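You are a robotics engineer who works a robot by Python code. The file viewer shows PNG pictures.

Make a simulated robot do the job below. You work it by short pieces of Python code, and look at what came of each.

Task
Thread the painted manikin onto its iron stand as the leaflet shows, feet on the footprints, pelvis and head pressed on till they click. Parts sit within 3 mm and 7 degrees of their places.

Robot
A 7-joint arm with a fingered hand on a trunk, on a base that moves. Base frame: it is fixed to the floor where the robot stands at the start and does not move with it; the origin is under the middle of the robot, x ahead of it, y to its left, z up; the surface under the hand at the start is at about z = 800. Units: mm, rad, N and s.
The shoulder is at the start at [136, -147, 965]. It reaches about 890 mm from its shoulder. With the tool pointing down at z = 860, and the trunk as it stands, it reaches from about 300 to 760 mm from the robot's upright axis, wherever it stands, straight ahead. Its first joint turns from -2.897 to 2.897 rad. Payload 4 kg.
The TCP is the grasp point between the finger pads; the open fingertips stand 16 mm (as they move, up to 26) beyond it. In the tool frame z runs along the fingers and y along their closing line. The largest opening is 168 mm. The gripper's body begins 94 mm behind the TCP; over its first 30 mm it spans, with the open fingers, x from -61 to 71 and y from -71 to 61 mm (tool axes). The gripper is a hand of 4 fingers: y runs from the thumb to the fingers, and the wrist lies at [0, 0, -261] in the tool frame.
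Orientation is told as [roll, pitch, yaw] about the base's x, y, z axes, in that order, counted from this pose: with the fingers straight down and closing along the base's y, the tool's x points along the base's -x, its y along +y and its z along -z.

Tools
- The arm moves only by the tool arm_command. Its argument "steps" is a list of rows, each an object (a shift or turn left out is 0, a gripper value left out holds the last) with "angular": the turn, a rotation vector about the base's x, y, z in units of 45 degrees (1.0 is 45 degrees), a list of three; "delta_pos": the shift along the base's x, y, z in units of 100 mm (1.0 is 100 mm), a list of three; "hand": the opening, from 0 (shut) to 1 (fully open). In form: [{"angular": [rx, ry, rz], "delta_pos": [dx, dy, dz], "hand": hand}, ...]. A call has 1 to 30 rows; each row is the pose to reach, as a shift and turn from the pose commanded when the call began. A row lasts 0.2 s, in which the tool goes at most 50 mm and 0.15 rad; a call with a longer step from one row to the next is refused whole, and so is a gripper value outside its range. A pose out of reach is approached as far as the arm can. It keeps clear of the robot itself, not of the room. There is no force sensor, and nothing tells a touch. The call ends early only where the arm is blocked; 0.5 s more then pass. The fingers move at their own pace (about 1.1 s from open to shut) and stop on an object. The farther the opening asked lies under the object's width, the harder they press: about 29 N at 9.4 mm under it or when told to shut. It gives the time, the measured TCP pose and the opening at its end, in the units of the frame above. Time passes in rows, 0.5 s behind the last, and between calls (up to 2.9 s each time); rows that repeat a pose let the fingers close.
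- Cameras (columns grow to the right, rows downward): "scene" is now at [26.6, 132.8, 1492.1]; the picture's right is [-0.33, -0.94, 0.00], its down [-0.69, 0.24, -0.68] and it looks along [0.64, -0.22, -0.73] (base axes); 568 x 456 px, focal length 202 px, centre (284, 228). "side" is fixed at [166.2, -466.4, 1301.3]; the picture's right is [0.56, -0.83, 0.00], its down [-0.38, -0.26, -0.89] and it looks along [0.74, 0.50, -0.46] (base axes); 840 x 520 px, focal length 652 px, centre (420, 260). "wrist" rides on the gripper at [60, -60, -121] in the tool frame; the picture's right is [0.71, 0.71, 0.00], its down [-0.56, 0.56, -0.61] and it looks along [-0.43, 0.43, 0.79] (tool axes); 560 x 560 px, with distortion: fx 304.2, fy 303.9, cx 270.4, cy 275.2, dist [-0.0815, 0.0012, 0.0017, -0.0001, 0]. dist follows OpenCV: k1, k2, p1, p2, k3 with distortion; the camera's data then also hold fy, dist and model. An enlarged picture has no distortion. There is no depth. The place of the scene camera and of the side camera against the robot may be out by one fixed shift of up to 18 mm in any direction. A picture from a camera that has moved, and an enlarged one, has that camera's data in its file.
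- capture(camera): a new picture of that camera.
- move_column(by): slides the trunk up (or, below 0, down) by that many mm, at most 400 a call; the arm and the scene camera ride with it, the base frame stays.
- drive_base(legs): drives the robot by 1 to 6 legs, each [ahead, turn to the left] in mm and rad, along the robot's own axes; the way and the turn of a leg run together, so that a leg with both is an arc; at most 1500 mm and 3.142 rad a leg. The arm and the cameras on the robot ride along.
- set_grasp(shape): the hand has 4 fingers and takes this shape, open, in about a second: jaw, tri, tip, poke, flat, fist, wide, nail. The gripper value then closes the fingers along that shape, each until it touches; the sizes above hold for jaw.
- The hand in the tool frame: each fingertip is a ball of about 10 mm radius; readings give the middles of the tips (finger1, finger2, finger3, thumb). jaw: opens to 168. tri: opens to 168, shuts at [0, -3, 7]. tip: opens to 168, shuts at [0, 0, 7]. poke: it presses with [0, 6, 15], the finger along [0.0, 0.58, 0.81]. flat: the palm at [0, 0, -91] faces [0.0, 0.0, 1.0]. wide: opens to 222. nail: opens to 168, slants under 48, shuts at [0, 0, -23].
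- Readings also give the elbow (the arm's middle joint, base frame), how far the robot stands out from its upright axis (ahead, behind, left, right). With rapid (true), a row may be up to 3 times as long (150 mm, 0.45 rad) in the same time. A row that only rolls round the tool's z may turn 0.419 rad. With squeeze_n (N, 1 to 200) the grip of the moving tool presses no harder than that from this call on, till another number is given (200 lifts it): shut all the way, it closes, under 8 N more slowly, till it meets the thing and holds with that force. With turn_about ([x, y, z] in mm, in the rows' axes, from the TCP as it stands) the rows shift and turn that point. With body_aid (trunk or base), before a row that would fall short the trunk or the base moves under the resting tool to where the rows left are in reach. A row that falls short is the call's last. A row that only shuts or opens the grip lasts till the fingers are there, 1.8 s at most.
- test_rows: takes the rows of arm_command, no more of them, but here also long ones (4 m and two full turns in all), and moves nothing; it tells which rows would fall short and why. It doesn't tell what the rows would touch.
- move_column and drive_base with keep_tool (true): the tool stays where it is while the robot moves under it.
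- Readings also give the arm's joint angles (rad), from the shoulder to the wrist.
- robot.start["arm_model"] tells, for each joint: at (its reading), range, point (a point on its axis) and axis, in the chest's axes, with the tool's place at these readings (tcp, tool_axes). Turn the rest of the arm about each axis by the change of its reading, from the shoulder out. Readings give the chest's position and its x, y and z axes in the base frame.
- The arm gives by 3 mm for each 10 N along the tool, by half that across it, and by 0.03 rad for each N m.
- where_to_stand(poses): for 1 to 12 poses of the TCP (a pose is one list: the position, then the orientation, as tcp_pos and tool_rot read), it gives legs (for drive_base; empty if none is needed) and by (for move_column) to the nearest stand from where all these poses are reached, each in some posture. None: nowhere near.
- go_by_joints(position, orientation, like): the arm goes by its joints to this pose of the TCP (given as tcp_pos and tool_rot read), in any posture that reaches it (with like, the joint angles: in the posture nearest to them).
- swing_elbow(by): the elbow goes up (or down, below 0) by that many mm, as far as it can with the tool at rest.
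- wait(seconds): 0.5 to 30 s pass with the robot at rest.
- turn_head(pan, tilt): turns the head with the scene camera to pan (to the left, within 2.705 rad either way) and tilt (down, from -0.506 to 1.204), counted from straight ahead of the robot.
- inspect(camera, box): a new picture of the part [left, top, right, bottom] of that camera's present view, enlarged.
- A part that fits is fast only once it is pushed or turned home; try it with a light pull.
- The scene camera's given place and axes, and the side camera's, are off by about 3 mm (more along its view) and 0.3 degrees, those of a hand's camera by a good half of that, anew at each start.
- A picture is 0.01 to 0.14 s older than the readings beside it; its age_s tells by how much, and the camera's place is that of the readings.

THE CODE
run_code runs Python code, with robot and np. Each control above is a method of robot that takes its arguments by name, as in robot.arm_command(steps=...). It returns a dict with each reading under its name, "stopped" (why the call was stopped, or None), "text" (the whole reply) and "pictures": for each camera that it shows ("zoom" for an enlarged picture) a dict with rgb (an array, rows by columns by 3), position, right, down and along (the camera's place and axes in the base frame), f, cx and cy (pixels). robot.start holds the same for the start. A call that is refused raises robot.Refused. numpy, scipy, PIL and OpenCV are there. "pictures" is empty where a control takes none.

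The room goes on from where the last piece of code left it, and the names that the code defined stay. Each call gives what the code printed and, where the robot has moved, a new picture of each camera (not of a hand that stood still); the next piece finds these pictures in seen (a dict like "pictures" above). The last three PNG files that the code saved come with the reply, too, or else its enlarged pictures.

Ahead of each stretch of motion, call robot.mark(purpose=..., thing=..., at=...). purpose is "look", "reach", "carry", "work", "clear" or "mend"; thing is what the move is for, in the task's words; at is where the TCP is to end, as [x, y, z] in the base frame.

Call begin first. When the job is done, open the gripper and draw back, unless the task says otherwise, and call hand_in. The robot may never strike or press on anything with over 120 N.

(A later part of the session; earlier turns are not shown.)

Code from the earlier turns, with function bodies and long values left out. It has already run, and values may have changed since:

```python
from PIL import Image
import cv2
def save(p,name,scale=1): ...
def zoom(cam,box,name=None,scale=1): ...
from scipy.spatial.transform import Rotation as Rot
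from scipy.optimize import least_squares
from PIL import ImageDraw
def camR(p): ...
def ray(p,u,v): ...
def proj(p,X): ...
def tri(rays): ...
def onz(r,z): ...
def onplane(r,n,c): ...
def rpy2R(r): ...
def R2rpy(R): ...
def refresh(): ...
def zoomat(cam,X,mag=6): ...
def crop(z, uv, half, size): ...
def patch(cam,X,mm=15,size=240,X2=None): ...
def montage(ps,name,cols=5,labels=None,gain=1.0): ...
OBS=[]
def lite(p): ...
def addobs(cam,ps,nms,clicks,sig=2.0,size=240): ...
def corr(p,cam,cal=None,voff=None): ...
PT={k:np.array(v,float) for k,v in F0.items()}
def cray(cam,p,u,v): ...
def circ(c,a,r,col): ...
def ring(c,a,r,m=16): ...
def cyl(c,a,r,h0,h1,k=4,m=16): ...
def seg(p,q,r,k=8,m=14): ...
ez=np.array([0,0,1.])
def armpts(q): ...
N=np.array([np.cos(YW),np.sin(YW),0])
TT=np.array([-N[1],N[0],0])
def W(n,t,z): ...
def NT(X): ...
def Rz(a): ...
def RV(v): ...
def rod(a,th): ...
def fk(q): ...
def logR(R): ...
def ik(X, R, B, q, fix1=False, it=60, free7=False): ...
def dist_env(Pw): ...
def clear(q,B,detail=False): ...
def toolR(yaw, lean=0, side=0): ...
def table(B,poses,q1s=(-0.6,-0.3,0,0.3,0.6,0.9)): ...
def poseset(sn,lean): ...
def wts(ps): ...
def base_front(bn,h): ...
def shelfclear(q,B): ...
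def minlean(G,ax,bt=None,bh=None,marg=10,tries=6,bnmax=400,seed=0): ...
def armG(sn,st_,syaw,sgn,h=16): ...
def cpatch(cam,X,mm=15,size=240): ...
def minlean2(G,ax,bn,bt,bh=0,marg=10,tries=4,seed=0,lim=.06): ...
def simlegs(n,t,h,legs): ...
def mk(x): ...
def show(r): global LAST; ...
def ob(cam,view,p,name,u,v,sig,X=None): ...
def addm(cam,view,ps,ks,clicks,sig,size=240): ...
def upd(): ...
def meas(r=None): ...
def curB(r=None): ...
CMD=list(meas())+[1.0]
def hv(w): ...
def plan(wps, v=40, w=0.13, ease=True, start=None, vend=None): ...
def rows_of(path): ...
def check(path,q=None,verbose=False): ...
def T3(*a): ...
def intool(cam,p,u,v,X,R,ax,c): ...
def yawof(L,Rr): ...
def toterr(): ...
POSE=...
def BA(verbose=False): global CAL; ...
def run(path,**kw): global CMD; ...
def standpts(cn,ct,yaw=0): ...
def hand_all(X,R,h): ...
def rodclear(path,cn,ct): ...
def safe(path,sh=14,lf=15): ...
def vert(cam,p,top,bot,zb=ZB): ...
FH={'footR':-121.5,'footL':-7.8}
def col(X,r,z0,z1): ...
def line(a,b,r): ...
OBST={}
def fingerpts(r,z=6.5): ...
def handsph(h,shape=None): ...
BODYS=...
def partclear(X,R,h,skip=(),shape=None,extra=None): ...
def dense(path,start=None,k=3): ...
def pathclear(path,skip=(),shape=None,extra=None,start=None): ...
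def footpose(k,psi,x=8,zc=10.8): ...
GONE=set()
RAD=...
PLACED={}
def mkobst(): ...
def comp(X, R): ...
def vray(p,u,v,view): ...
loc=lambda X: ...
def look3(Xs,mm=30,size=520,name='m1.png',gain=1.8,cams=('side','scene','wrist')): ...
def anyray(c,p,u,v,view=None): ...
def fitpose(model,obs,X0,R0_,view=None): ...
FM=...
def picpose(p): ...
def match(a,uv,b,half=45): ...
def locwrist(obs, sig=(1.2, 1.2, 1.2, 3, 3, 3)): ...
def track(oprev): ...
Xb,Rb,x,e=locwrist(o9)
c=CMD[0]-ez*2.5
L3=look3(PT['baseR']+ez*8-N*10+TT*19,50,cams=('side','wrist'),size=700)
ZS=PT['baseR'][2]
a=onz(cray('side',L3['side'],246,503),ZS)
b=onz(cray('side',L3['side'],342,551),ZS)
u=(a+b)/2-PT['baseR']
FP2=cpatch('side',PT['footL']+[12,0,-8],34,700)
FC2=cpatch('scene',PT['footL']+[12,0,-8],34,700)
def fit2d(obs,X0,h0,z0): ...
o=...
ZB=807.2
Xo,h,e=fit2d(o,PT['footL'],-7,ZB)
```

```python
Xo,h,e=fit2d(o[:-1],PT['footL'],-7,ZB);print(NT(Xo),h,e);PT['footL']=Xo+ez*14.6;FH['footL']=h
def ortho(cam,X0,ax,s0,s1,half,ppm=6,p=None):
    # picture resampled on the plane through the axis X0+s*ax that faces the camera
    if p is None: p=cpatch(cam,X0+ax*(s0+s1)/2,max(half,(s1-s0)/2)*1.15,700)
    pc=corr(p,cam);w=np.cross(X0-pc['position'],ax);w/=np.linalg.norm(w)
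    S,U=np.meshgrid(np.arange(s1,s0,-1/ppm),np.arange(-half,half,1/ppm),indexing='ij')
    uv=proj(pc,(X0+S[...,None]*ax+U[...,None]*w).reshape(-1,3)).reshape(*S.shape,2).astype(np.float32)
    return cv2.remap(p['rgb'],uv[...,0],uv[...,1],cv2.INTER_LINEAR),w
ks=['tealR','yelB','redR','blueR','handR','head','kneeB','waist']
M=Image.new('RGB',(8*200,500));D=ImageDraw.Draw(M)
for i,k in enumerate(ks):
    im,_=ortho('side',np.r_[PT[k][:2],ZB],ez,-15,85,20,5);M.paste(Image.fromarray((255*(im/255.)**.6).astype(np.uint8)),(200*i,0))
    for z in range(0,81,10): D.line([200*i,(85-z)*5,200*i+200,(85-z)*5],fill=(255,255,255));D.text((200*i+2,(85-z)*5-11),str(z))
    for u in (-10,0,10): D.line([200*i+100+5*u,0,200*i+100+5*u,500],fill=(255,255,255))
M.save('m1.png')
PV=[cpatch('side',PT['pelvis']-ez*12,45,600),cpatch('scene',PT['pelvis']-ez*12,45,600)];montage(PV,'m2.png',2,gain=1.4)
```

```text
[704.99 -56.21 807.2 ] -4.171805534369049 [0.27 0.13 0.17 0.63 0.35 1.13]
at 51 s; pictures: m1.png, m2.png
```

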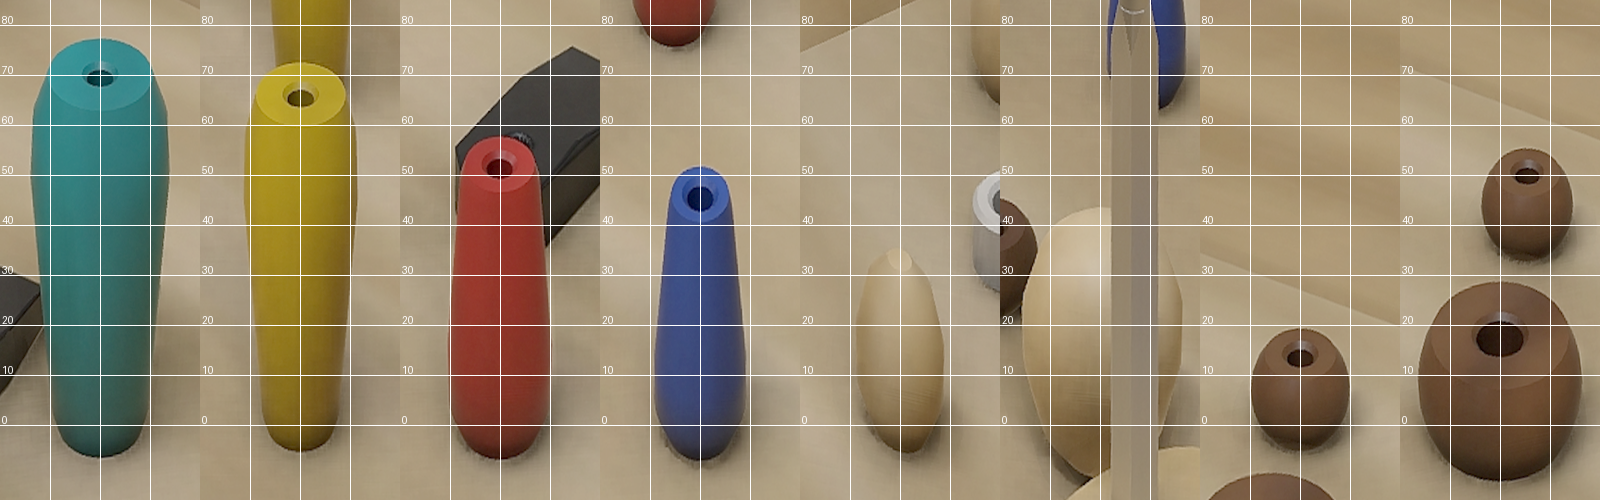

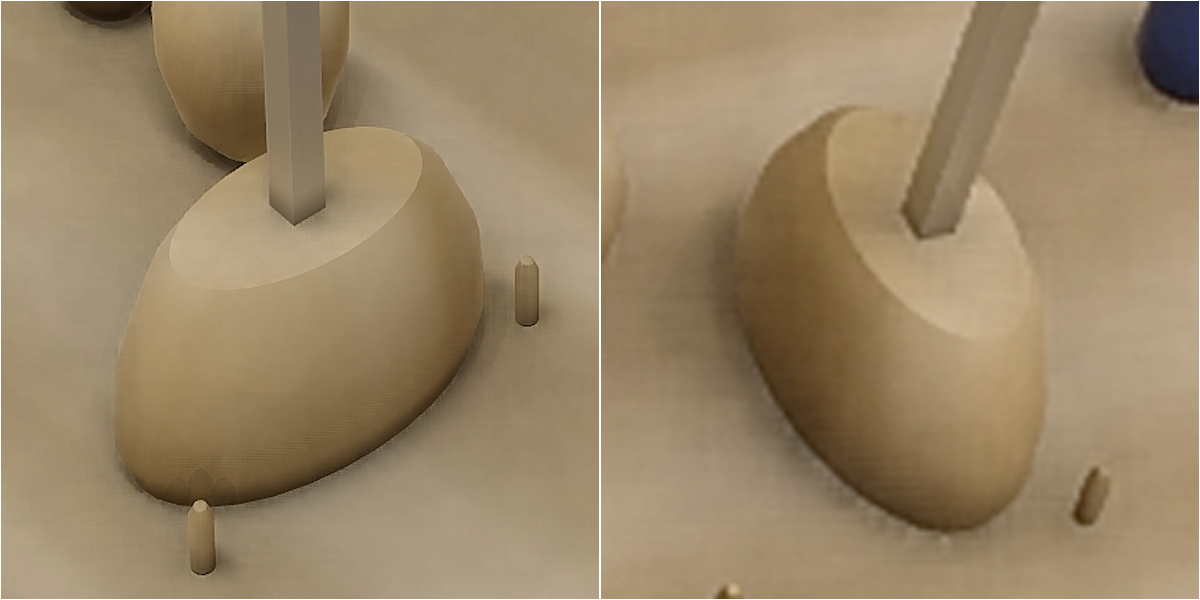

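```python
PROF={'teal':([0,3,10,30,50,62,70],[8,9.3,10,12,13.7,13,10.2]),'yel':([0,3,10,30,48,58,66],[6.5,7.4,8,10,11.3,11,9]),'red':([0,6,14,30,45,52],[8,10,10.3,9.3,8,7]),
'blue':([0,5,12,25,46],[7.5,8.9,9.2,8,5.8]),'hand':([0,7,15,22,30,33],[5,8,9,8.3,5.5,2.5]),'head':([0,6,12,19,27,34,40],[7,12,14.8,16,15,11.5,3]),'knee':([0,3,7,11,14],[7,9,9.8,9,7]),'waist':([0,4,9,14,18],[13,15.5,16.3,15.5,13]),'neck':([0,14],[9.3,9.3])}
def kind(k): return [p for p in PROF if k.startswith(p)][0]
o_,d_=cray('side',PV[0],296,210);s_=((PT['spine']-o_)[:2]@d_[:2])/(d_[:2]@d_[:2]);zt=(o_+d_*s_)[2];print('pelvis top',zt-ZB,NT(o_+d_*s_))
top=[(169,255),(180,280),(230,289),(300,272),(370,233),(412,190),(422,160),(405,133),(365,127),(240,166),(190,215)]
P2=np.array([onz(cray('side',PV[0],*uv),zt)[:2] for uv in top])
def ell(x,P): q=(P-x[:2])@Rz(x[2])[:2,:2];return (np.hypot(q[:,0]/x[3],q[:,1]/x[4])-1)*x[4]
s=least_squares(ell,[*PT['spine'][:2],-.1,23,13],args=(P2,));print(NT([*s.x[:2],0]),np.degrees(s.x[2]),s.x[3:],np.abs(s.fun).max())
PELY=np.degrees(s.x[2])
cs=[onz(cray('side',PV[0],*uv),zt) for uv in [(269,206),(294,225),(325,207)]];print([np.linalg.norm(cs[i]-cs[i+1]) for i in (0,1)],[np.degrees(np.arctan2(*(cs[i+1]-cs[i])[1::-1])) for i in (0,1)])
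for z in (4,8):
    P3=np.array([onz(cray('side',PV[0],*uv),ZB+z)[:2] for uv in [(115,430),(135,485),(200,506),(300,490),(400,437),(465,365),(483,290)]]);s2=least_squares(lambda x:ell(np.r_[s.x[:3],x],P3),[35,19]);print(z,s2.x,np.abs(s2.fun).max())
hs=cpatch('scene',PT['head']-ez*20,28,500);montage([hs,cpatch('side',PT['head']-ez*20,28,500)],'m1.png',2)
```

```text
pelvis top 35.45688253399874 [559.53 -70.97 842.66]
[560.31 -70.41   0.  ] -13.845413836244985 [22.1  11.98] 0.4177570970273002
[np.float64(5.610441778873455), np.float64(5.8128777216846705)] [np.float64(-101.1293645997323), np.float64(-15.332236066213296)]
4 [33.22 21.46] 0.9212376089080921
8 [34.91 24.27] 2.5039759549158296
at 51 s; pictures: m1.png
```

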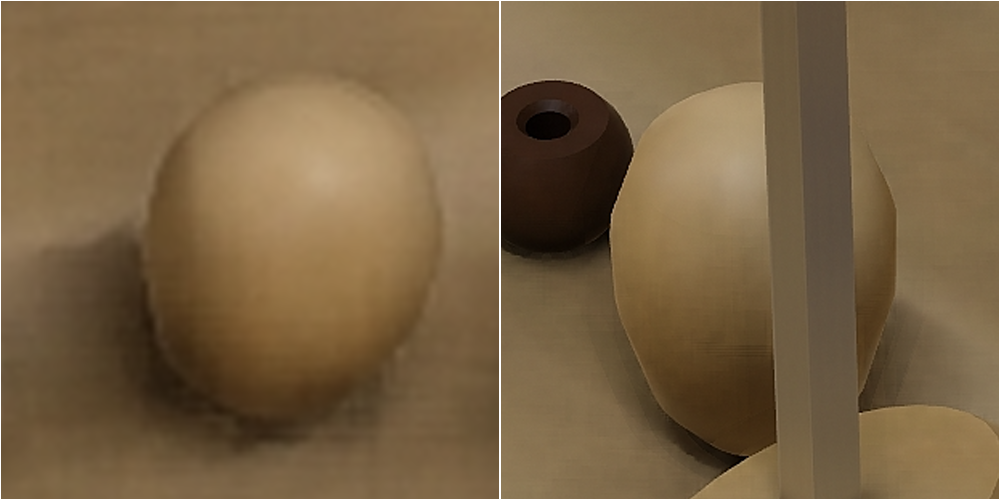

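```python
hs2=cpatch('side',PT['head']-ez*20,28,500)
Xh,e=tri([cray('scene',hs,292,247),cray('side',hs2,253,268)]);print('head centre',NT(Xh),e)
print('spine base',*[NT(x) if i==0 else x for i,x in enumerate(tri([cray('scene',PV[1],330,220),cray('side',PV[0],296,210)]))])
PT['head']=np.r_[Xh[:2],ZB+40];ZB=807.3
def solid(k,X0,ax=ez):
    z,r=PROF[kind(k)];zs=np.linspace(0,z[-1],max(3,int(z[-1]/3)));out=[]
    for s in zs:
        rr=np.interp(s,z,r);rs=min(rr,4.)
        out+=[list(p)+[rs] for p in ring(X0+ax*np.clip(s,rs*.5,z[-1]-rs*.7),ax,max(rr-rs,.01),10)]
    return out
def pelvis_solid(X0,yaw):
    out=[]
    for z,a,b in [(4,33,20),(10,34,19.5),(18,31.5,18),(25,28,15.5),(31.5,23.5,13)]:
        out+=[list(X0+Rz(np.radians(yaw))@[(a-4)*np.cos(s),(b-4)*np.sin(s),z])+[4] for s in np.linspace(0,6.283,28,endpoint=False)]
    return out+line(X0+ez*35,X0+ez*146,4)
def chest_solid(X0,ut):
    un=np.cross(ez,ut);out=[]
    for z,a,b in [(4,20,13),(15,24,15),(30,28,17),(45,31,18),(58,30,17)]:
        out+=[list(X0+ut*(a-4)*np.cos(s)+un*(b-4)*np.sin(s)+ez*z)+[4] for s in np.linspace(0,6.283,24,endpoint=False)]
    for sg in (1,-1): out+=[list(X0+ut*sg*32+ez*61)+[9]]+line(X0+ut*sg*32+ez*61,X0+ut*sg*85.9+ez*160.7,2)
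    return out
def mkobst():
    OBST.clear()
    for k in RAD: OBST[k]=solid(k,np.r_[PT[k][:2],ZB])
    for k in ('footR','footL'):
        u=Rz(np.radians(FH[k]))@[1,0,0];c=np.r_[PT[k][:2],ZB+3];OBST[k]=line(c-u*2,c+u*28,12)
    OBST['pelvis']=pelvis_solid(np.r_[PT['spine'][:2],ZB],PELY)
    ut=(PT['armL']-PT['armR']);ut/=np.linalg.norm(ut);OBST['chest']=chest_solid(np.r_[PT['chest'][:2],ZB],ut)
    OBST['rodL']=line(PT['baseL'],PT['rodL'],2);OBST['rodR']=line(PT['baseR'],PT['rodR'],2)
    for k in GONE: OBST.pop(k,None)
    OBST.update(PLACED)
    for k in OBST: OBST[k]=np.array(OBST[k])
mkobst()
from scipy.spatial.distance import cdist
def handall(h,shape=None,extra=None):
    S=handsph(h,shape);S=np.c_[S,np.tile([12]*5+[13]+[11]*4+[12,12,12,11.5],4)];return np.vstack([S,BODYS]+([extra] if extra is not None else []))
def partclear(X,R,h,skip=(),shape=None,extra=None):
    S=handall(h,shape,extra);Pw=S[:,:3]@R.T+X;best=(999,'')
    for k,v in OBST.items():
        if k in skip or np.linalg.norm(v[0,:2]-X[:2])>330: continue
        d=(cdist(Pw,v[:,:3])-S[:,3:4]-v[None,:,3]).min()
        if d<best[0]: best=(round(float(d),1),k)
    return best
res=[]
for x in (-4,-1,2):
    for dl in (-12,-9,-6,-3):
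        for ln in (-8,-4,0):
            u=Rz(np.radians(FH['footL']))@[1,0,0];R=toolR(FH['footL']-180+dl);R=RV(-np.cross(ez,Rz(np.radians(dl))@u)*np.radians(ln))@R
            X=np.r_[(PT['footL']+u*x)[:2],ZB+13]-R[:,2]*7;out=[]
            for IDLE in ([124,-13],[110,-2]):
                out.append(min(partclear(X+ez*dz,R,hv(33 if IDLE[0]>115 else 24),('footL',)) for dz in range(0,130,8)))
            res.append((min(out)[0],x,dl,ln,out))
IDLE=[122,-11]
for r_ in sorted(res,reverse=True)[:10]: print(r_)
```

```text
head centre [593.32 -24.64 828.51] [0.34101617303594034, 0.34101617303601994]
spine base [559.4  -71.6  843.66] [0.4793406206202655, 0.47934062062012167]
(1.5, -4, -6, -8, [(2.2, 'tealR'), (1.5, 'tealR')])
(1.0, -4, -9, -8, [(4.0, 'tealR'), (1.0, 'head')])
(0.6, -4, -6, -4, [(0.6, 'pelvis'), (2.0, 'pelvis')])
(0.2, -1, -9, -8, [(1.0, 'tealR'), (0.2, 'tealR')])
(-0.5, -1, -6, -4, [(-0.2, 'tealR'), (-0.5, 'tealR')])
(-1.5, -1, -6, -8, [(-0.8, 'tealR'), (-1.5, 'tealR')])
(-1.7, -4, -9, -4, [(4.4, 'tealR'), (-1.7, 'head')])
(-2.0, 2, -9, -4, [(-1.6, 'tealR'), (-2.0, 'head')])
(-2.2, -1, -9, -4, [(1.4, 'tealR'), (-2.2, 'head')])
(-2.3, -1, -6, 0, [(-2.3, 'pelvis'), (0.3, 'tealR')])
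at 51 s; pictures: 383_zoom.png
```

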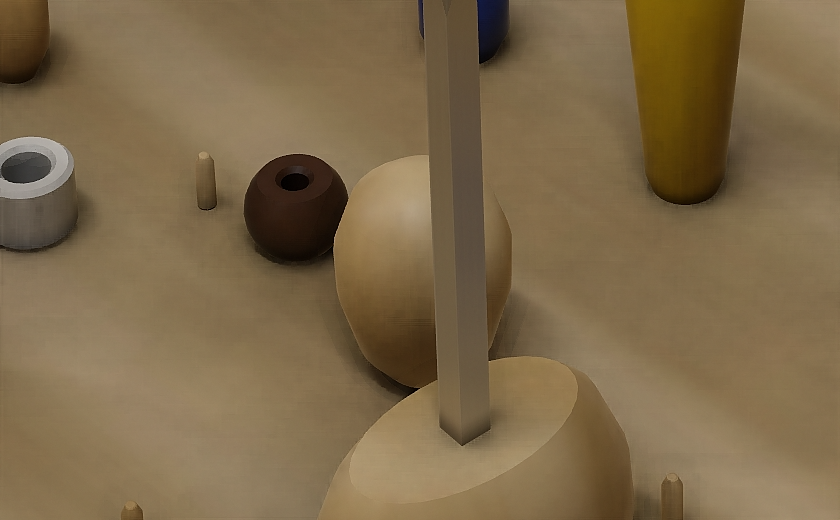

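```python
res=[]
u=Rz(np.radians(FH['footL']))@[1,0,0];v=np.cross(ez,u)
for y in (-1.5,0,1.5):
    for dl in (-3,0,3,5,7):
        for base in (-90,90):
            R=toolR(FH['footL']+base+dl);X=np.r_[(PT['footL']+u*12.7+v*y)[:2],ZB+19];out=[]
            for IDLE in ([124,-13],[104,1]):
                out.append(min(partclear(X+ez*dz,R,hv(62 if IDLE[0]>115 else 50),('footL',)) for dz in range(0,150,8)))
            res.append((min(out)[0],y,dl,base,out))
IDLE=[122,-11]
for r_ in sorted(res,reverse=True)[:14]: print(r_)
```

```text
(0.0, -1.5, 3, 90, [(0.0, 'chest'), (2.1, 'yelA')])
(0.0, -1.5, 3, -90, [(0.0, 'chest'), (2.1, 'yelA')])
(-0.4, 0, 3, 90, [(-0.4, 'chest'), (2.3, 'yelA')])
(-0.4, 0, 3, -90, [(-0.4, 'chest'), (2.3, 'yelA')])
(-0.4, -1.5, 5, 90, [(-0.4, 'chest'), (1.7, 'redR')])
(-0.4, -1.5, 5, -90, [(-0.4, 'chest'), (1.7, 'redR')])
(-0.5, 1.5, 5, 90, [(-0.5, 'chest'), (2.4, 'waist')])
(-0.5, 1.5, 5, -90, [(-0.5, 'chest'), (2.4, 'waist')])
(-0.5, 0, 5, 90, [(-0.5, 'chest'), (2.5, 'waist')])
(-0.5, 0, 5, -90, [(-0.5, 'chest'), (2.5, 'waist')])
(-0.6, 1.5, 3, 90, [(-0.6, 'chest'), (2.6, 'yelA')])
(-0.6, 1.5, 3, -90, [(-0.6, 'chest'), (2.6, 'yelA')])
(-0.9, 0, 7, 90, [(-0.1, 'chest'), (-0.9, 'waist')])
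(-0.9, 0, 7, -90, [(-0.1, 'chest'), (-0.9, 'waist')])
at 51 s; pictures: none, as the robot has not moved
```

```python
def footlen(dl=3.5):
    u=Rz(np.radians(FH['footL']))@[1,0,0];return np.r_[(PT['footL']+u*12.7)[:2],ZB+19.3],toolR(FH['footL']-270+dl)
Xf,Rf=footlen();EB=W(-1.5,0,-1.5);Xc=Xf-EB;print(NT(Xf))
X0_,R0_=CMD[0].copy(),CMD[1].copy()
path=plan([(X0_+ez*22-TT*3,R0_,hv(30)),(W(722,170,1036),toolR(-215),hv(50)),(W(705,20,1022),toolR(-255),hv(62)),(Xc+ez*140-N*17,Rf,hv(62)),(Xc+ez*85-N*12,Rf,hv(62)),(Xc+ez*45-N*1,Rf,hv(62)),(Xc+ez*28,Rf,hv(62))],v=36)
safe(path);pathclear(path[:2],());assert pathclear(path[2:],('footL',),start=path[1])>1
robot.mark(purpose='reach',thing='foot',at=[float(x) for x in Xf])
r=run(path)
FWr=cpatch('wrist',Xf-ez*10,36,700);montage([FWr,cpatch('side',Xf,70,700)],'m1.png',2,gain=1.8)
```

```text
[717.65 -55.12 826.6 ]
rows 17 shelf 35 leaflet 22 ikerr 0.2 q [ 0.18  0.41  0.77  1.49 -0.    0.89  2.39]
parts clear 1.9 rodL [710, 258, 1016]
parts clear 8.1 redR [719, -55, 856]
t 54.7 stop None tcp [700.7, -167.8, 854.6] nt [718.42 -54.87 854.6 ] rot [0.005, -0.002, 1.557] w 61.2
 q [0.164, 0.431, 0.775, 1.473, 0.005, 0.897, 2.382] base [160.2, 213.8, -0.168] chest [159.8, 213.2, 1106.1] trunk [-590.0, 0.0]
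 tips [[124.3, -0.7, -11.4], [-0.3, 39.5, 7.4], [-124.1, 0.1, -13.1], [-0.4, -39.8, 7.1]]
 err nt [-0.73  0.26 -1.5 ] rot(mrad) [ 1.25  5.24 -2.07]
at 55 s; pictures: scene, wrist, side, m1.png
```

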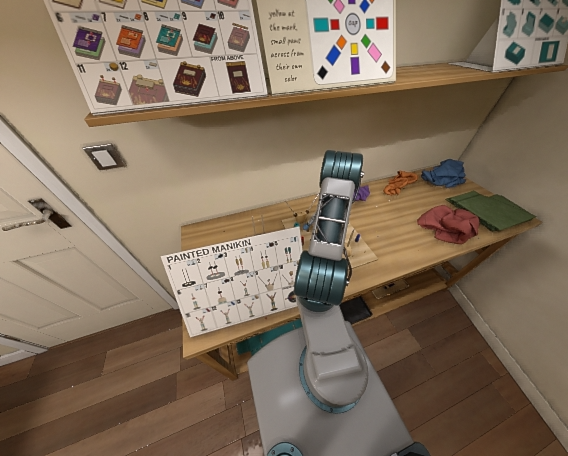

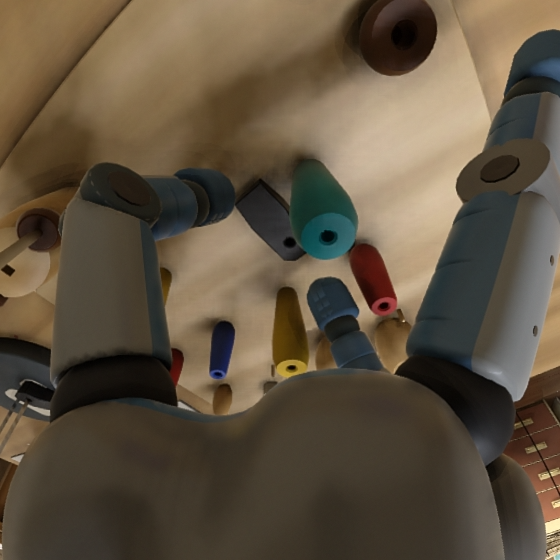

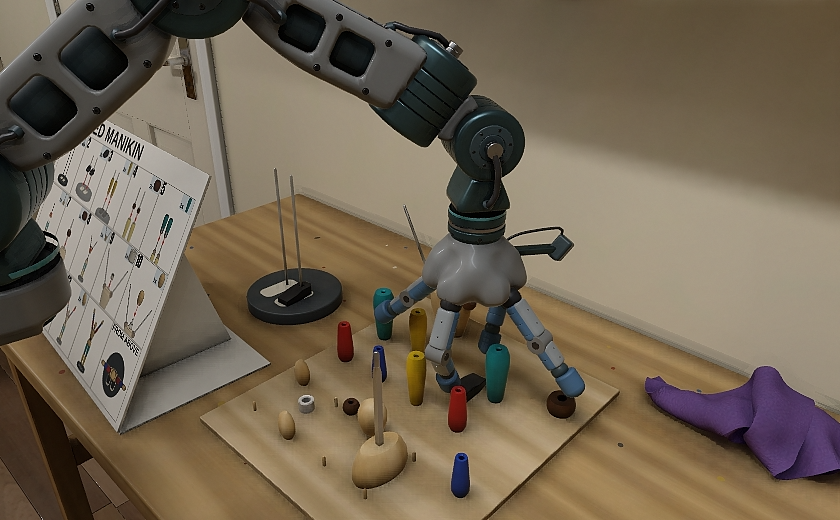

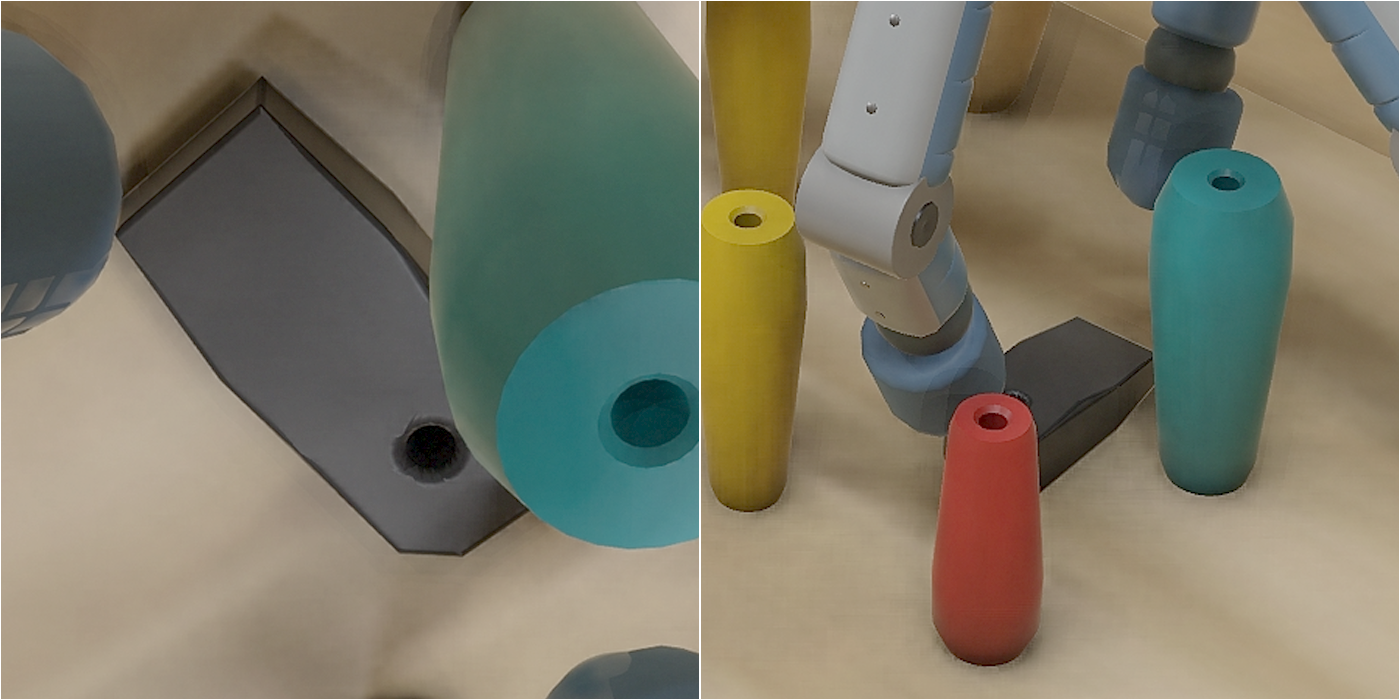

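```python
kw=['tealR','redR','yelB','blueL','waist'];PWx=[cpatch('wrist',PT[k],12) for k in kw];montage(PWx,'m1.png',5,kw,gain=1.4)
o=[('wrist',FWr,k,u,v,.2) for k,u,v in [('toeBR',262,76),('toeTR',261,105),('toeTL',116,236),('h1TL',399,551),('h2TL',463,555),('hole',431,448)]]
Xo,h,e=fit2d(o,PT['footL'],-4,ZB);Xp_,Rp_=picpose(FWr);u=Rz(np.radians(h))@[1,0,0];print(h,e,'centre - tcp',NT(Xo+u*12.7-Xp_),NT(Xp_))
```

```text
-4.396587719381493 [0.27 0.28 0.62 0.33 0.21 0.82] centre - tcp [ -1.68   0.22 -47.68] [719.08 -55.69 854.98]
at 55 s; pictures: m1.png
```

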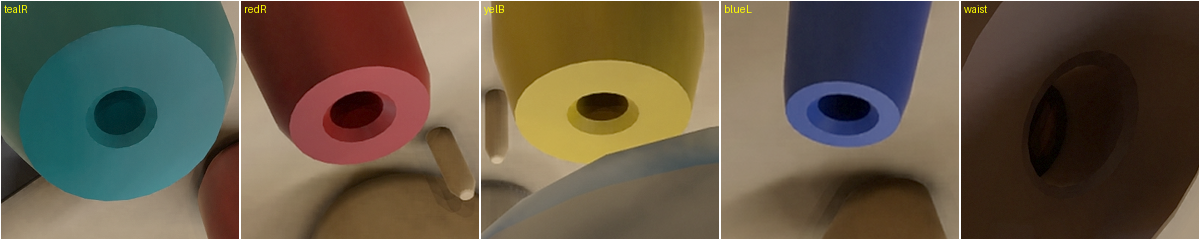

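```python
c=CMD[0]+W(-1.4,0.2,0);R_=CMD[1]
r=run([(c-ez*14,R_,hv(62)),(c-ez*24,R_,hv(62)),(c-ez*28.8,R_,hv(62)),(c-ez*28.8,R_,0.0)],squeeze_n=6)
X,R=meas();FWr=cpatch('wrist',X+R@[0,0,10],40,700);montage([FWr,cpatch('side',Xf,70,700)],'m1.png',2,gain=1.8)
```

```text
t 56.9 stop None tcp [701.1, -168.5, 829.4] nt [718.93 -55.49 829.4 ] rot [0.002, 0.001, 1.558] w 45.3
 q [0.162, 0.435, 0.829, 1.482, 0.003, 0.831, 2.382] base [160.2, 213.8, -0.168] chest [159.3, 213.5, 1106.2] trunk [-590.0, 0.0]
 tips [[115.7, 0.2, -5.1], [-0.3, 31.3, 6.1], [-115.3, 0.1, -5.2], [-0.2, -27.7, 5.3]]
 err nt [ 1.18 -0.57  2.1 ] rot(mrad) [-1.28  1.83 -1.07]
at 57 s; pictures: scene, wrist, side, m1.png
```

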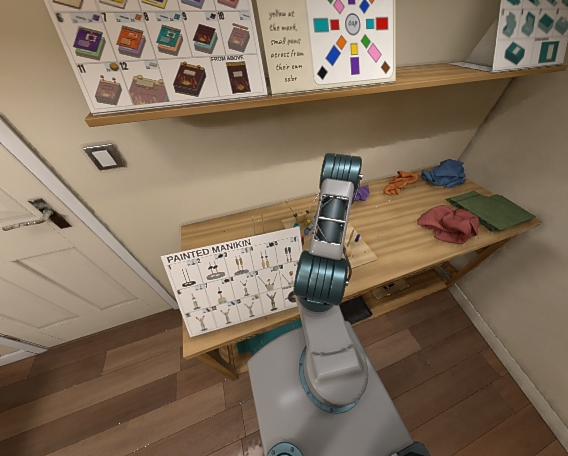

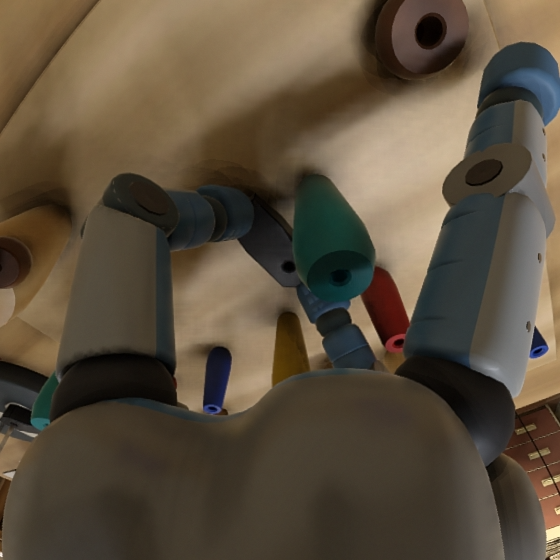

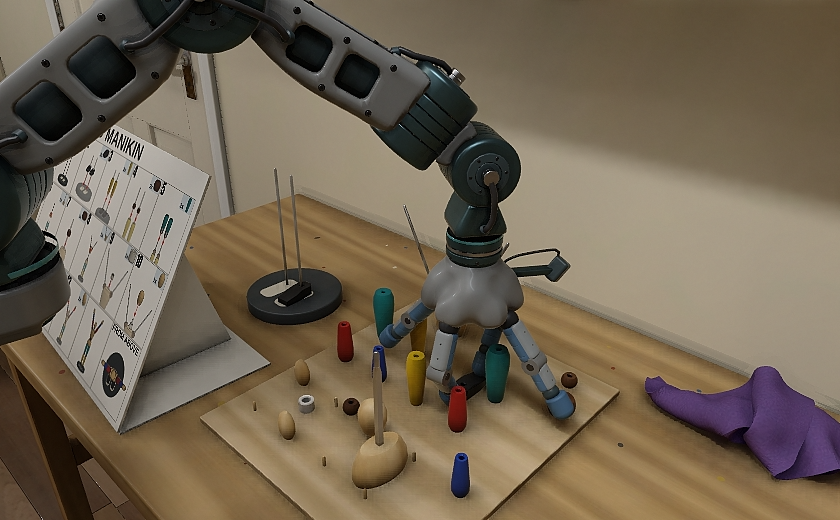

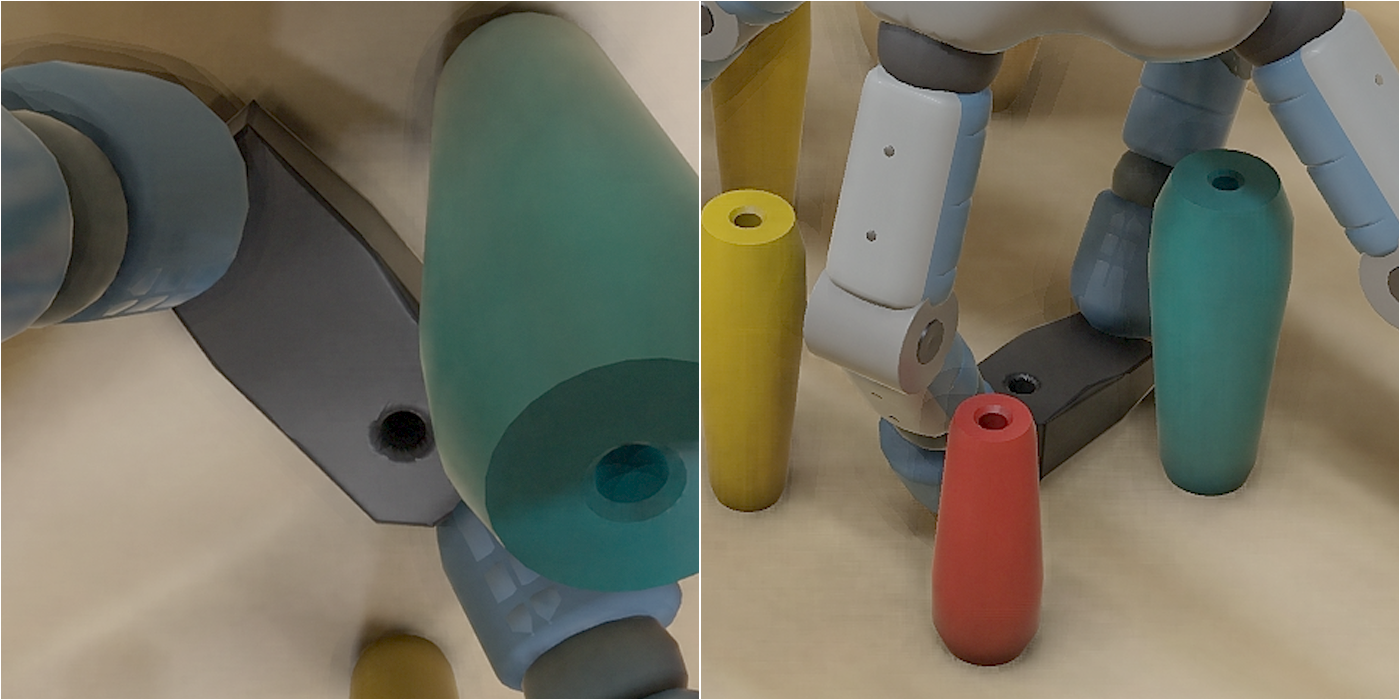

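```python
GONE.add('footL');mkobst()
c0=PT['footL']+Rz(np.radians(FH['footL']))@[12.7,0,0]
Xn,Rn=CMD[0]+EB,CMD[1]
def cross_clear(hole,h,x,dl,ln=0):
    global IDLE
    u=Rz(np.radians(h))@[1,0,0];R=toolR(h-180+dl);R=RV(-np.cross(ez,Rz(np.radians(dl))@u)*np.radians(ln))@R
    X=np.r_[(hole+u*x)[:2],ZB+13]-R[:,2]*7;out=[]
    for IDLE in ([124,-13],[106,0]):
        out.append(min(partclear(X+ez*dz,R,hv(34 if IDLE[0]>115 else 24),(),'tip') for dz in (0,12,25,40,55)))
    return min(out)
res=[]
for dn in (-16,-8,0,8,16,24):
    for dt in (0,8,16,24,32):
        for dh in (-30,-20,-10,0,10,20,30):
            IDLE=[112,-4];a=min(partclear(Xn+W(dn,dt,0)*s,Rz(np.radians(dh*s))@Rn,hv(50)) for s in (.25,.5,.75,1))
            if a[0]<1: continue
            h=FH['footL']+dh;hole=c0+W(dn,dt,0)-Rz(np.radians(h))@[12.7,0,0]
            res.append((cross_clear(hole,h,6,0),a,dn,dt,dh))
IDLE=[122,-11]
print(len(res))
for r_ in sorted(res,reverse=True)[:12]: print(r_)
```

```text
8
((-5.9, 'head'), (5.1, 'yelA'), -16, 0, -10)
((-6.0, 'pelvis'), (6.6, 'redR'), -8, 8, 0)
((-9.3, 'pelvis'), (6.3, 'redR'), -16, 8, 0)
((-9.9, 'tealR'), (4.7, 'redR'), 0, 0, 0)
((-10.1, 'tealR'), (5.8, 'yelA'), 0, 8, 0)
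((-11.7, 'chest'), (3.2, 'blueL'), -16, 16, 10)
((-12.1, 'pelvis'), (3.7, 'redR'), -8, 0, 0)
((-13.3, 'pelvis'), (3.7, 'redR'), -16, 0, 0)
at 57 s; pictures: none, as the robot has not moved
```

```python
def cross_clear(hole,h,x,dl,ln=0):
    global IDLE
    u=Rz(np.radians(h))@[1,0,0];R=toolR(h-180+dl);R=RV(-np.cross(ez,Rz(np.radians(dl))@u)*np.radians(ln))@R
    X=np.r_[(hole+u*x)[:2],ZB+13]-R[:,2]*7;out=[]
    for IDLE in ([124,-13],[113,-4]):
        out.append(min(partclear(X+ez*dz,R,hv(34 if IDLE[0]>115 else 24),(),'tip') for dz in (0,12,25,40)))
    return min(out)
res=[]
for dn,dt,dh in [(0,0,0),(-8,8,0),(-5,10,0),(-10,4,-5),(-16,0,-10),(-10,10,-3),(-6,12,-3),(-12,6,-6),(-8,8,-4),(0,8,0),(-4,14,0)]:
    IDLE=[114,-4];a=min(partclear(Xn+W(dn,dt,0)*s,Rz(np.radians(dh*s))@Rn,hv(50)) for s in (.25,.5,.75,1))
    h=FH['footL']+dh;hole=c0+W(dn,dt,0)-Rz(np.radians(h))@[12.7,0,0]
    best=max((cross_clear(hole,h,x,dl,ln),x,dl,ln) for x in (0,3,6) for dl in (-6,-3,0) for ln in (-7,-4))
    print(dn,dt,dh,a,best)
IDLE=[122,-11]
```

```text
0 0 0 (4.7, 'redR') ((-1.6, 'tealR'), 0, -6, -4)
-8 8 0 (6.6, 'redR') ((3.1, 'tealR'), 0, -3, -7)
-5 10 0 (5.3, 'yelB') ((1.0, 'head'), 0, -3, -4)
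-10 4 -5 (5.9, 'yelA') ((3.8, 'tealR'), 3, 0, -7)
-16 0 -10 (5.0, 'yelA') ((1.5, 'head'), 0, 0, -7)
-10 10 -3 (2.9, 'yelB') ((3.1, 'head'), 0, 0, -7)
-6 12 -3 (0.8, 'yelB') ((0.1, 'tealR'), 0, 0, -7)
-12 6 -6 (4.7, 'yelB') ((1.7, 'head'), 0, 0, -7)
-8 8 -4 (3.9, 'yelB') ((2.6, 'head'), 0, 0, -7)
0 8 0 (5.4, 'yelA') ((-2.5, 'tealR'), 0, -6, -7)
-4 14 0 (1.6, 'yelB') ((-2.4, 'tealR'), 0, -3, -7)
at 57 s; pictures: none, as the robot has not moved
```

```python
toe=PT['footL']+Rz(np.radians(FH['footL']))@[38,0,-6]
montage([cpatch('side',toe,22,700),cpatch('wrist',toe,22,700)],'m1.png',2,gain=2.2)
o=[('wrist',FWr,k,u,v,.2) for k,u,v in [('toeBR',252,99),('toeTR',250,126),('toeTL',173,310),('h1TL',376,520),('h2TL',434,525),('hole',402,433)]]
Xo,Ro,e=fitpose(FM,o,PT['footL']-ez*14.6,Rz(np.radians(FH['footL'])));Xp_,Rp_=picpose(FWr);print(NT(Xo),np.degrees(Rot.from_matrix(Ro).as_euler('xyz')),e,Rp_.T@(Xo-Xp_),NT(Xp_))
```

```text
[718.17 -51.19 820.4 ] [ 40.27 -23.41 -20.5 ] [2.41 3.14 1.8  1.71 2.09 1.82] [-3.51  0.08  9.28] [718.79 -54.65 829.68]
at 57 s; pictures: m1.png
```

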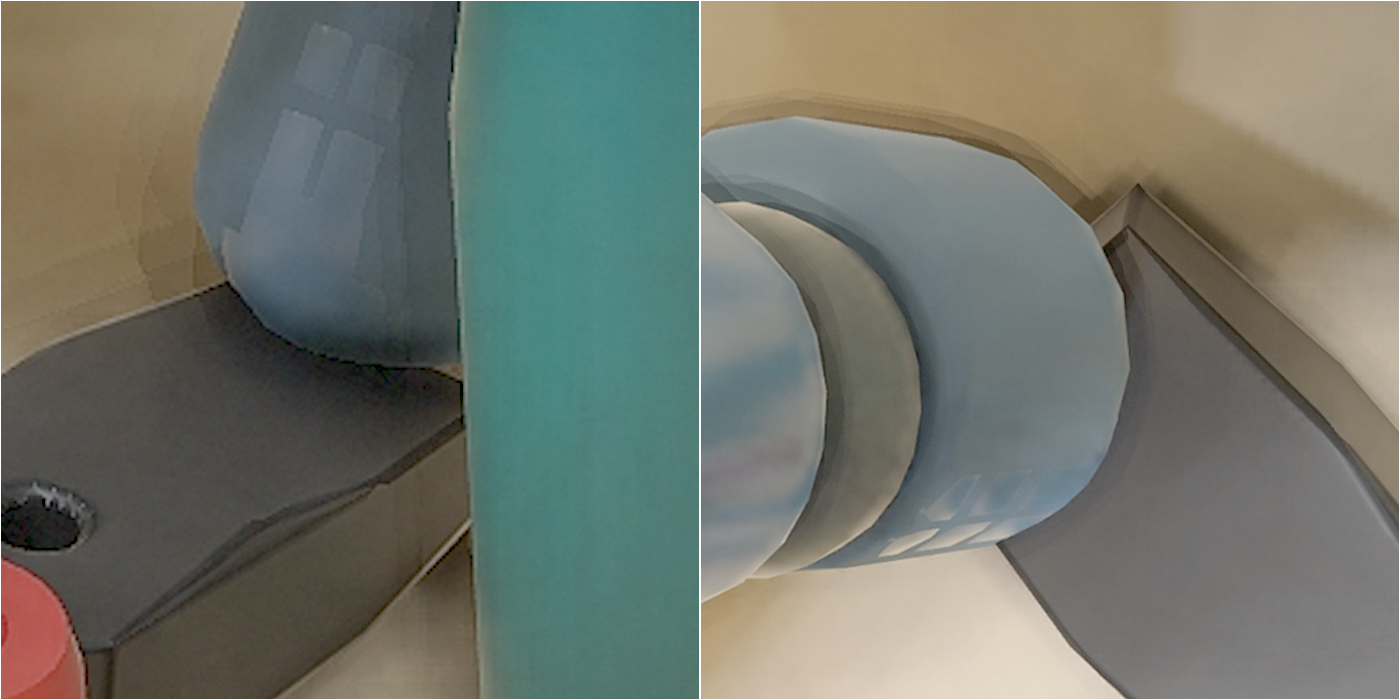

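```python
robot.mark(purpose='mend',thing='foot',at=[float(x) for x in Xn+W(-10,4,0)])
c,R_=CMD[0].copy(),CMD[1].copy();c1=c+W(-10.5,4,0.7);R1=Rz(np.radians(-5))@R_
path=[(c+(c1-c)*s,Rz(np.radians(-5*s))@R_,0.) for s in (.3,.7,1.)]+[(c1,R1,0.),(c1+ez*1,R1,hv(60)),(c1+ez*8,R1,hv(60)),(c1+ez*35,R1,hv(58)),(c1+ez*62,R1,hv(52)),(c1+ez*74,R1,hv(46))]
IDLE=[124,-13];pathclear([(X+EB,R,max(h,hv(50))) for X,R,h in path[4:]],start=(c1+EB,R1,hv(60)));IDLE=[122,-11]
r=run(path)
FWr=cpatch('wrist',c0+W(-10,4,-8),36,700);FSd=cpatch('side',c0+W(-10,4,-8),36,700);montage([FWr,FSd],'m1.png',2,gain=1.8)
```

```text
parts clear 5.8 yelB [706, -51, 852]
t 59.3 stop None tcp [689.3, -161.6, 902.7] nt [706.18 -50.55 902.7 ] rot [0.004, -0.001, 1.472] w 47.9
 q [0.143, 0.471, 0.641, 1.529, 0.0, 0.977, 2.456] base [160.2, 213.8, -0.168] chest [159.8, 213.3, 1106.0] trunk [-590.0, 0.0]
 tips [[123.0, 0.1, -11.7], [-0.3, 31.3, 6.1], [-122.3, -0.2, -12.5], [-0.4, -32.1, 6.8]]
 err nt [-1.06  0.38  0.7 ] rot(mrad) [0.76 4.05 0.2 ]
at 59 s; pictures: scene, wrist, side, m1.png
```

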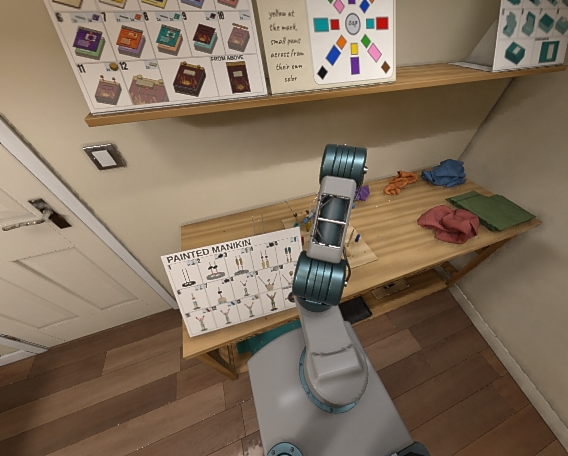

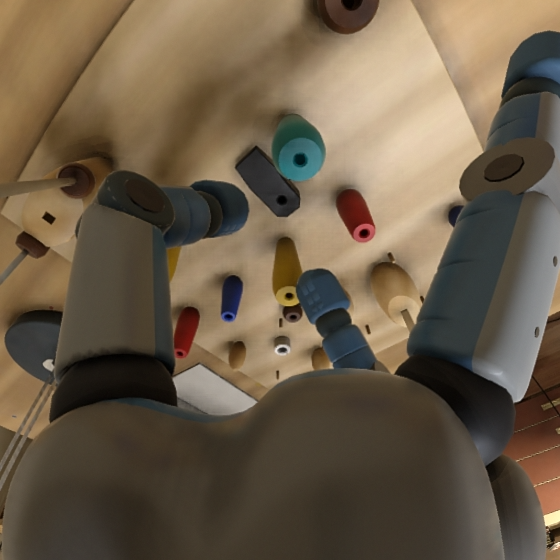

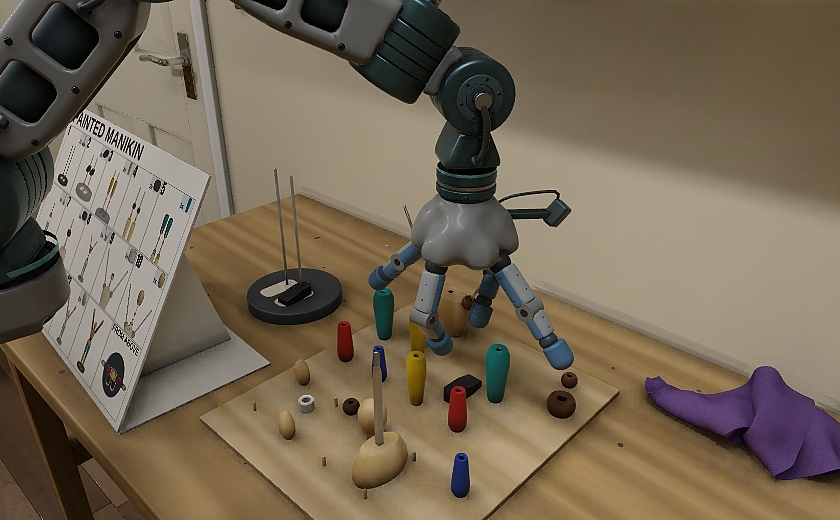

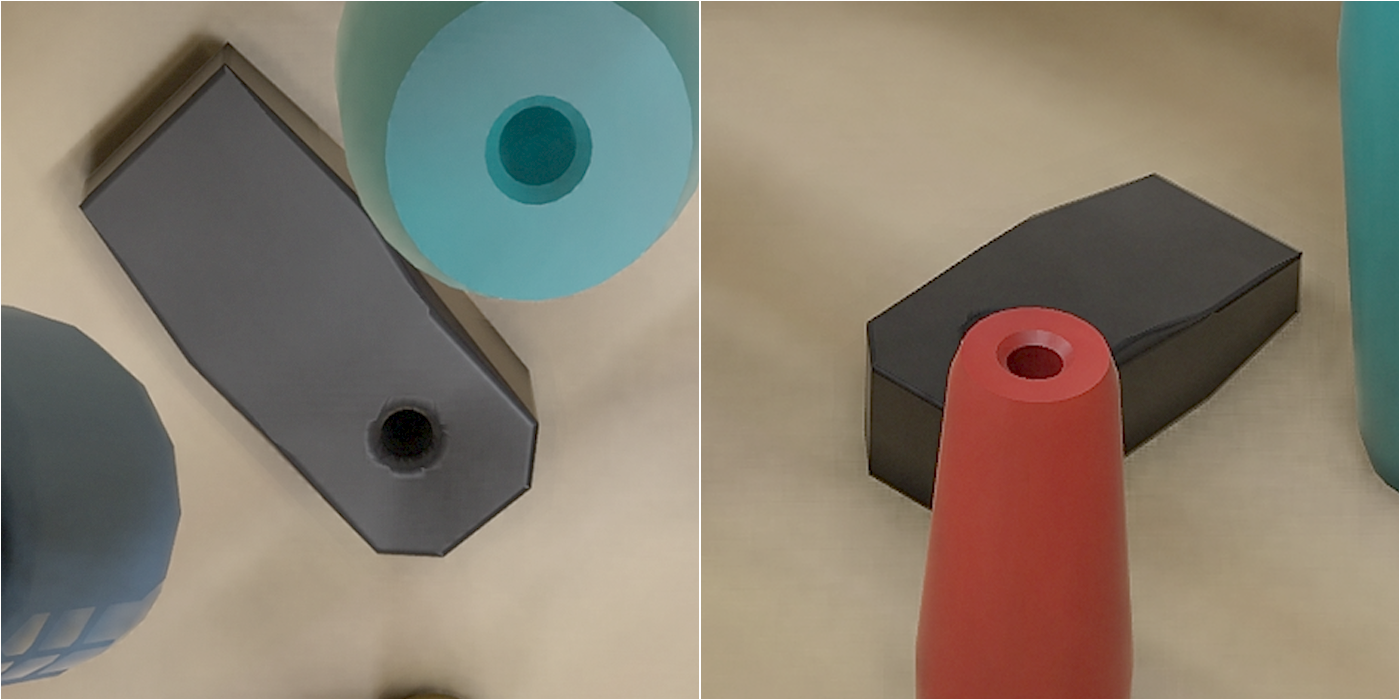

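```python
o=[('wrist',FWr,k,u,v,.5) for k,u,v in [('toeBR',228,42),('toeTR',225,66),('toeTL',80,207),('h1TL',377,552),('h2TL',443,556),('h2TR',530,489),('h1TR',538,423)]]+[('side',FSd,k,u-700,v,.3) for k,u,v in [('toeTL',1154,174),('toeTR',1302,254),('toeBR',1297,311),('h1TL',867,322),('h2BL',870,474)]]
Xo,h,e=fit2d(o,PT['footL'],-7,ZB);print(NT(Xo),h,e);PT['footL']=Xo+ez*14.6;FH['footL']=h
res=sorted([(cross_clear(PT['footL'],h,x,dl,ln),x,dl,ln) for x in (0,3,6) for dl in (-4,-2,0,2) for ln in (-7,-5,-3)],reverse=True);IDLE=[122,-11]
for r_ in res[:10]: print(r_)
kw=['tealR','redR','blueL','redL','neck','chest'];PWx=[cpatch('wrist',PT[k],12) for k in kw];montage(PWx,'m1.png',6,kw,gain=1.4)
```

```text
[698.78 -51.31 807.3 ] -8.642891138200978 [0.16 0.17 0.18 0.38 0.24 0.15 0.32 0.12 0.19 0.19 0.11 0.1 ]
((2.6, 'tealR'), 0, 0, -7)
((2.4, 'pelvis'), 0, 0, -5)
((1.7, 'head'), 0, -2, -7)
((1.4, 'tealR'), 0, 2, -7)
((0.9, 'tealR'), 3, 0, -3)
((0.9, 'tealR'), 3, -2, -7)
((0.3, 'tealR'), 3, 0, -5)
((0.3, 'head'), 0, -2, -5)
((0.0, 'pelvis'), 0, 0, -3)
((-0.2, 'pelvis'), 0, 2, -5)
at 59 s; pictures: m1.png
```

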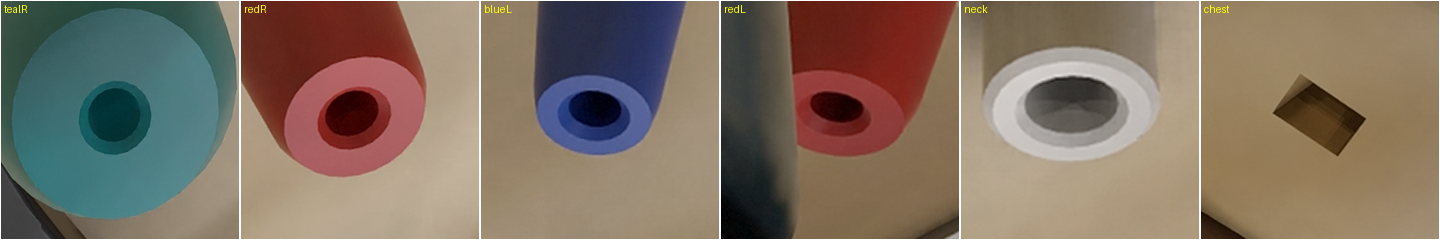

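```python
POSE['8']=picpose(PWx[0]);TSIG=np.array([.9,.9,.9,2.3,2.3,2.3])
addm('wrist','wrist8',PWx,kw,dict(tealR=(115,117),redR=(355,117),blueL=(595,114),redL=(836,113),neck=(1071,110),chest=(1319,114)),1.8)
SD=BA();print(PT['spotRed'][2],PT['tealR'][2]-70,PT['redR'][2]-52,PT['yelA'][2]-66,PT['kneeA'][2]-14)
mkobst()
h=FH['footL'];u=Rz(np.radians(h))@[1,0,0];ln=-5
Rf=RV(-np.cross(ez,u)*np.radians(ln))@toolR(h-180);Xf=np.r_[(PT['footL']+u*0.5)[:2],ZB+13]-Rf[:,2]*7
EB=W(-0.5,0,-0.5);Xc=Xf-EB
path=plan([(Xc+ez*70,Rz(np.radians(-40))@toolR(h-180),hv(40)),(Xc+ez*58+N*2,Rf,hv(35)),(Xc+ez*22,Rf,hv(34))],v=20)
IDLE=[124,-13];safe(path);assert pathclear([(X+EB,R,hh_) for X,R,hh_ in path])>1.5;IDLE=[122,-11]
robot.mark(purpose='reach',thing='foot',at=[float(x) for x in Xf])
r=run(path)
FWr=cpatch('wrist',PT['footL']+u*12-ez*7,36,700);montage([FWr,cpatch('side',Xf,130,700)],'m1.png',2,gain=1.8)
```

```text
rms 0.38 {'common': array([-5.48,  2.82, -6.1 ]), 'scene': array([ 0.84,  1.79,  2.83,  2.03,  3.4 , -2.1 ]), 'side': array([-0.  , -1.15, -4.1 , -0.45, -1.39,  0.89]), 'wrist': array([-2.4 , -0.59, -1.82,  3.36,  1.12,  2.08])} sd wrist [0.39 0.97 1.3  1.02 1.12 1.24]
{'dot': array([  63.31,  -74.44, -120.22])}
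 terr 0 [-0.29 -0.58  0.17  1.7  -0.41  0.11]
 terr 2 [-0.26  0.19 -0.43 -1.48 -1.03  0.77]
 terr 3 [ 0.45 -0.68 -0.26  0.65  0.87  0.25]
 terr 4 [ 0.73  0.19  0.14 -0.22 -0.09 -0.04]
 terr 5 [-0.19  0.82 -0.35  1.71  0.59 -1.7 ]
 terr 6 [ 0.13 -0.22  0.7  -1.31 -0.44  0.9 ]
 terr 7 [-0.28  0.39 -0.45 -0.07  2.3  -0.01]
 terr 8 [-0.2  -0.12  0.58  0.77  0.55  1.2 ]
799.5079044385463 807.2540006492666 807.3636040550799 807.2377877632694 807.2824465693634
rows 15 shelf 133 leaflet 79 ikerr 0.2 q [0.32 0.2  0.76 1.52 0.07 0.93 0.97]
parts clear 2.8 tealR [700, -51, 854]
t 62.8 stop None tcp [680.7, -160.0, 849.5] nt [697.44 -50.33 849.5 ] rot [0.001, -0.086, 2.987] w 33.4
 q [0.311, 0.215, 0.756, 1.539, 0.072, 0.918, 0.974] base [160.2, 213.8, -0.168] chest [159.8, 213.3, 1106.1] trunk [-590.0, 0.0]
 tips [[124.2, -0.4, -11.5], [-0.5, 26.0, 7.2], [-123.8, 0.4, -13.3], [-0.5, -25.8, 6.2]]
 err nt [-2.95  0.98 -0.27] rot(mrad) [-0.99 -1.27 -3.66]
at 63 s; pictures: scene, wrist, side, m1.png
```

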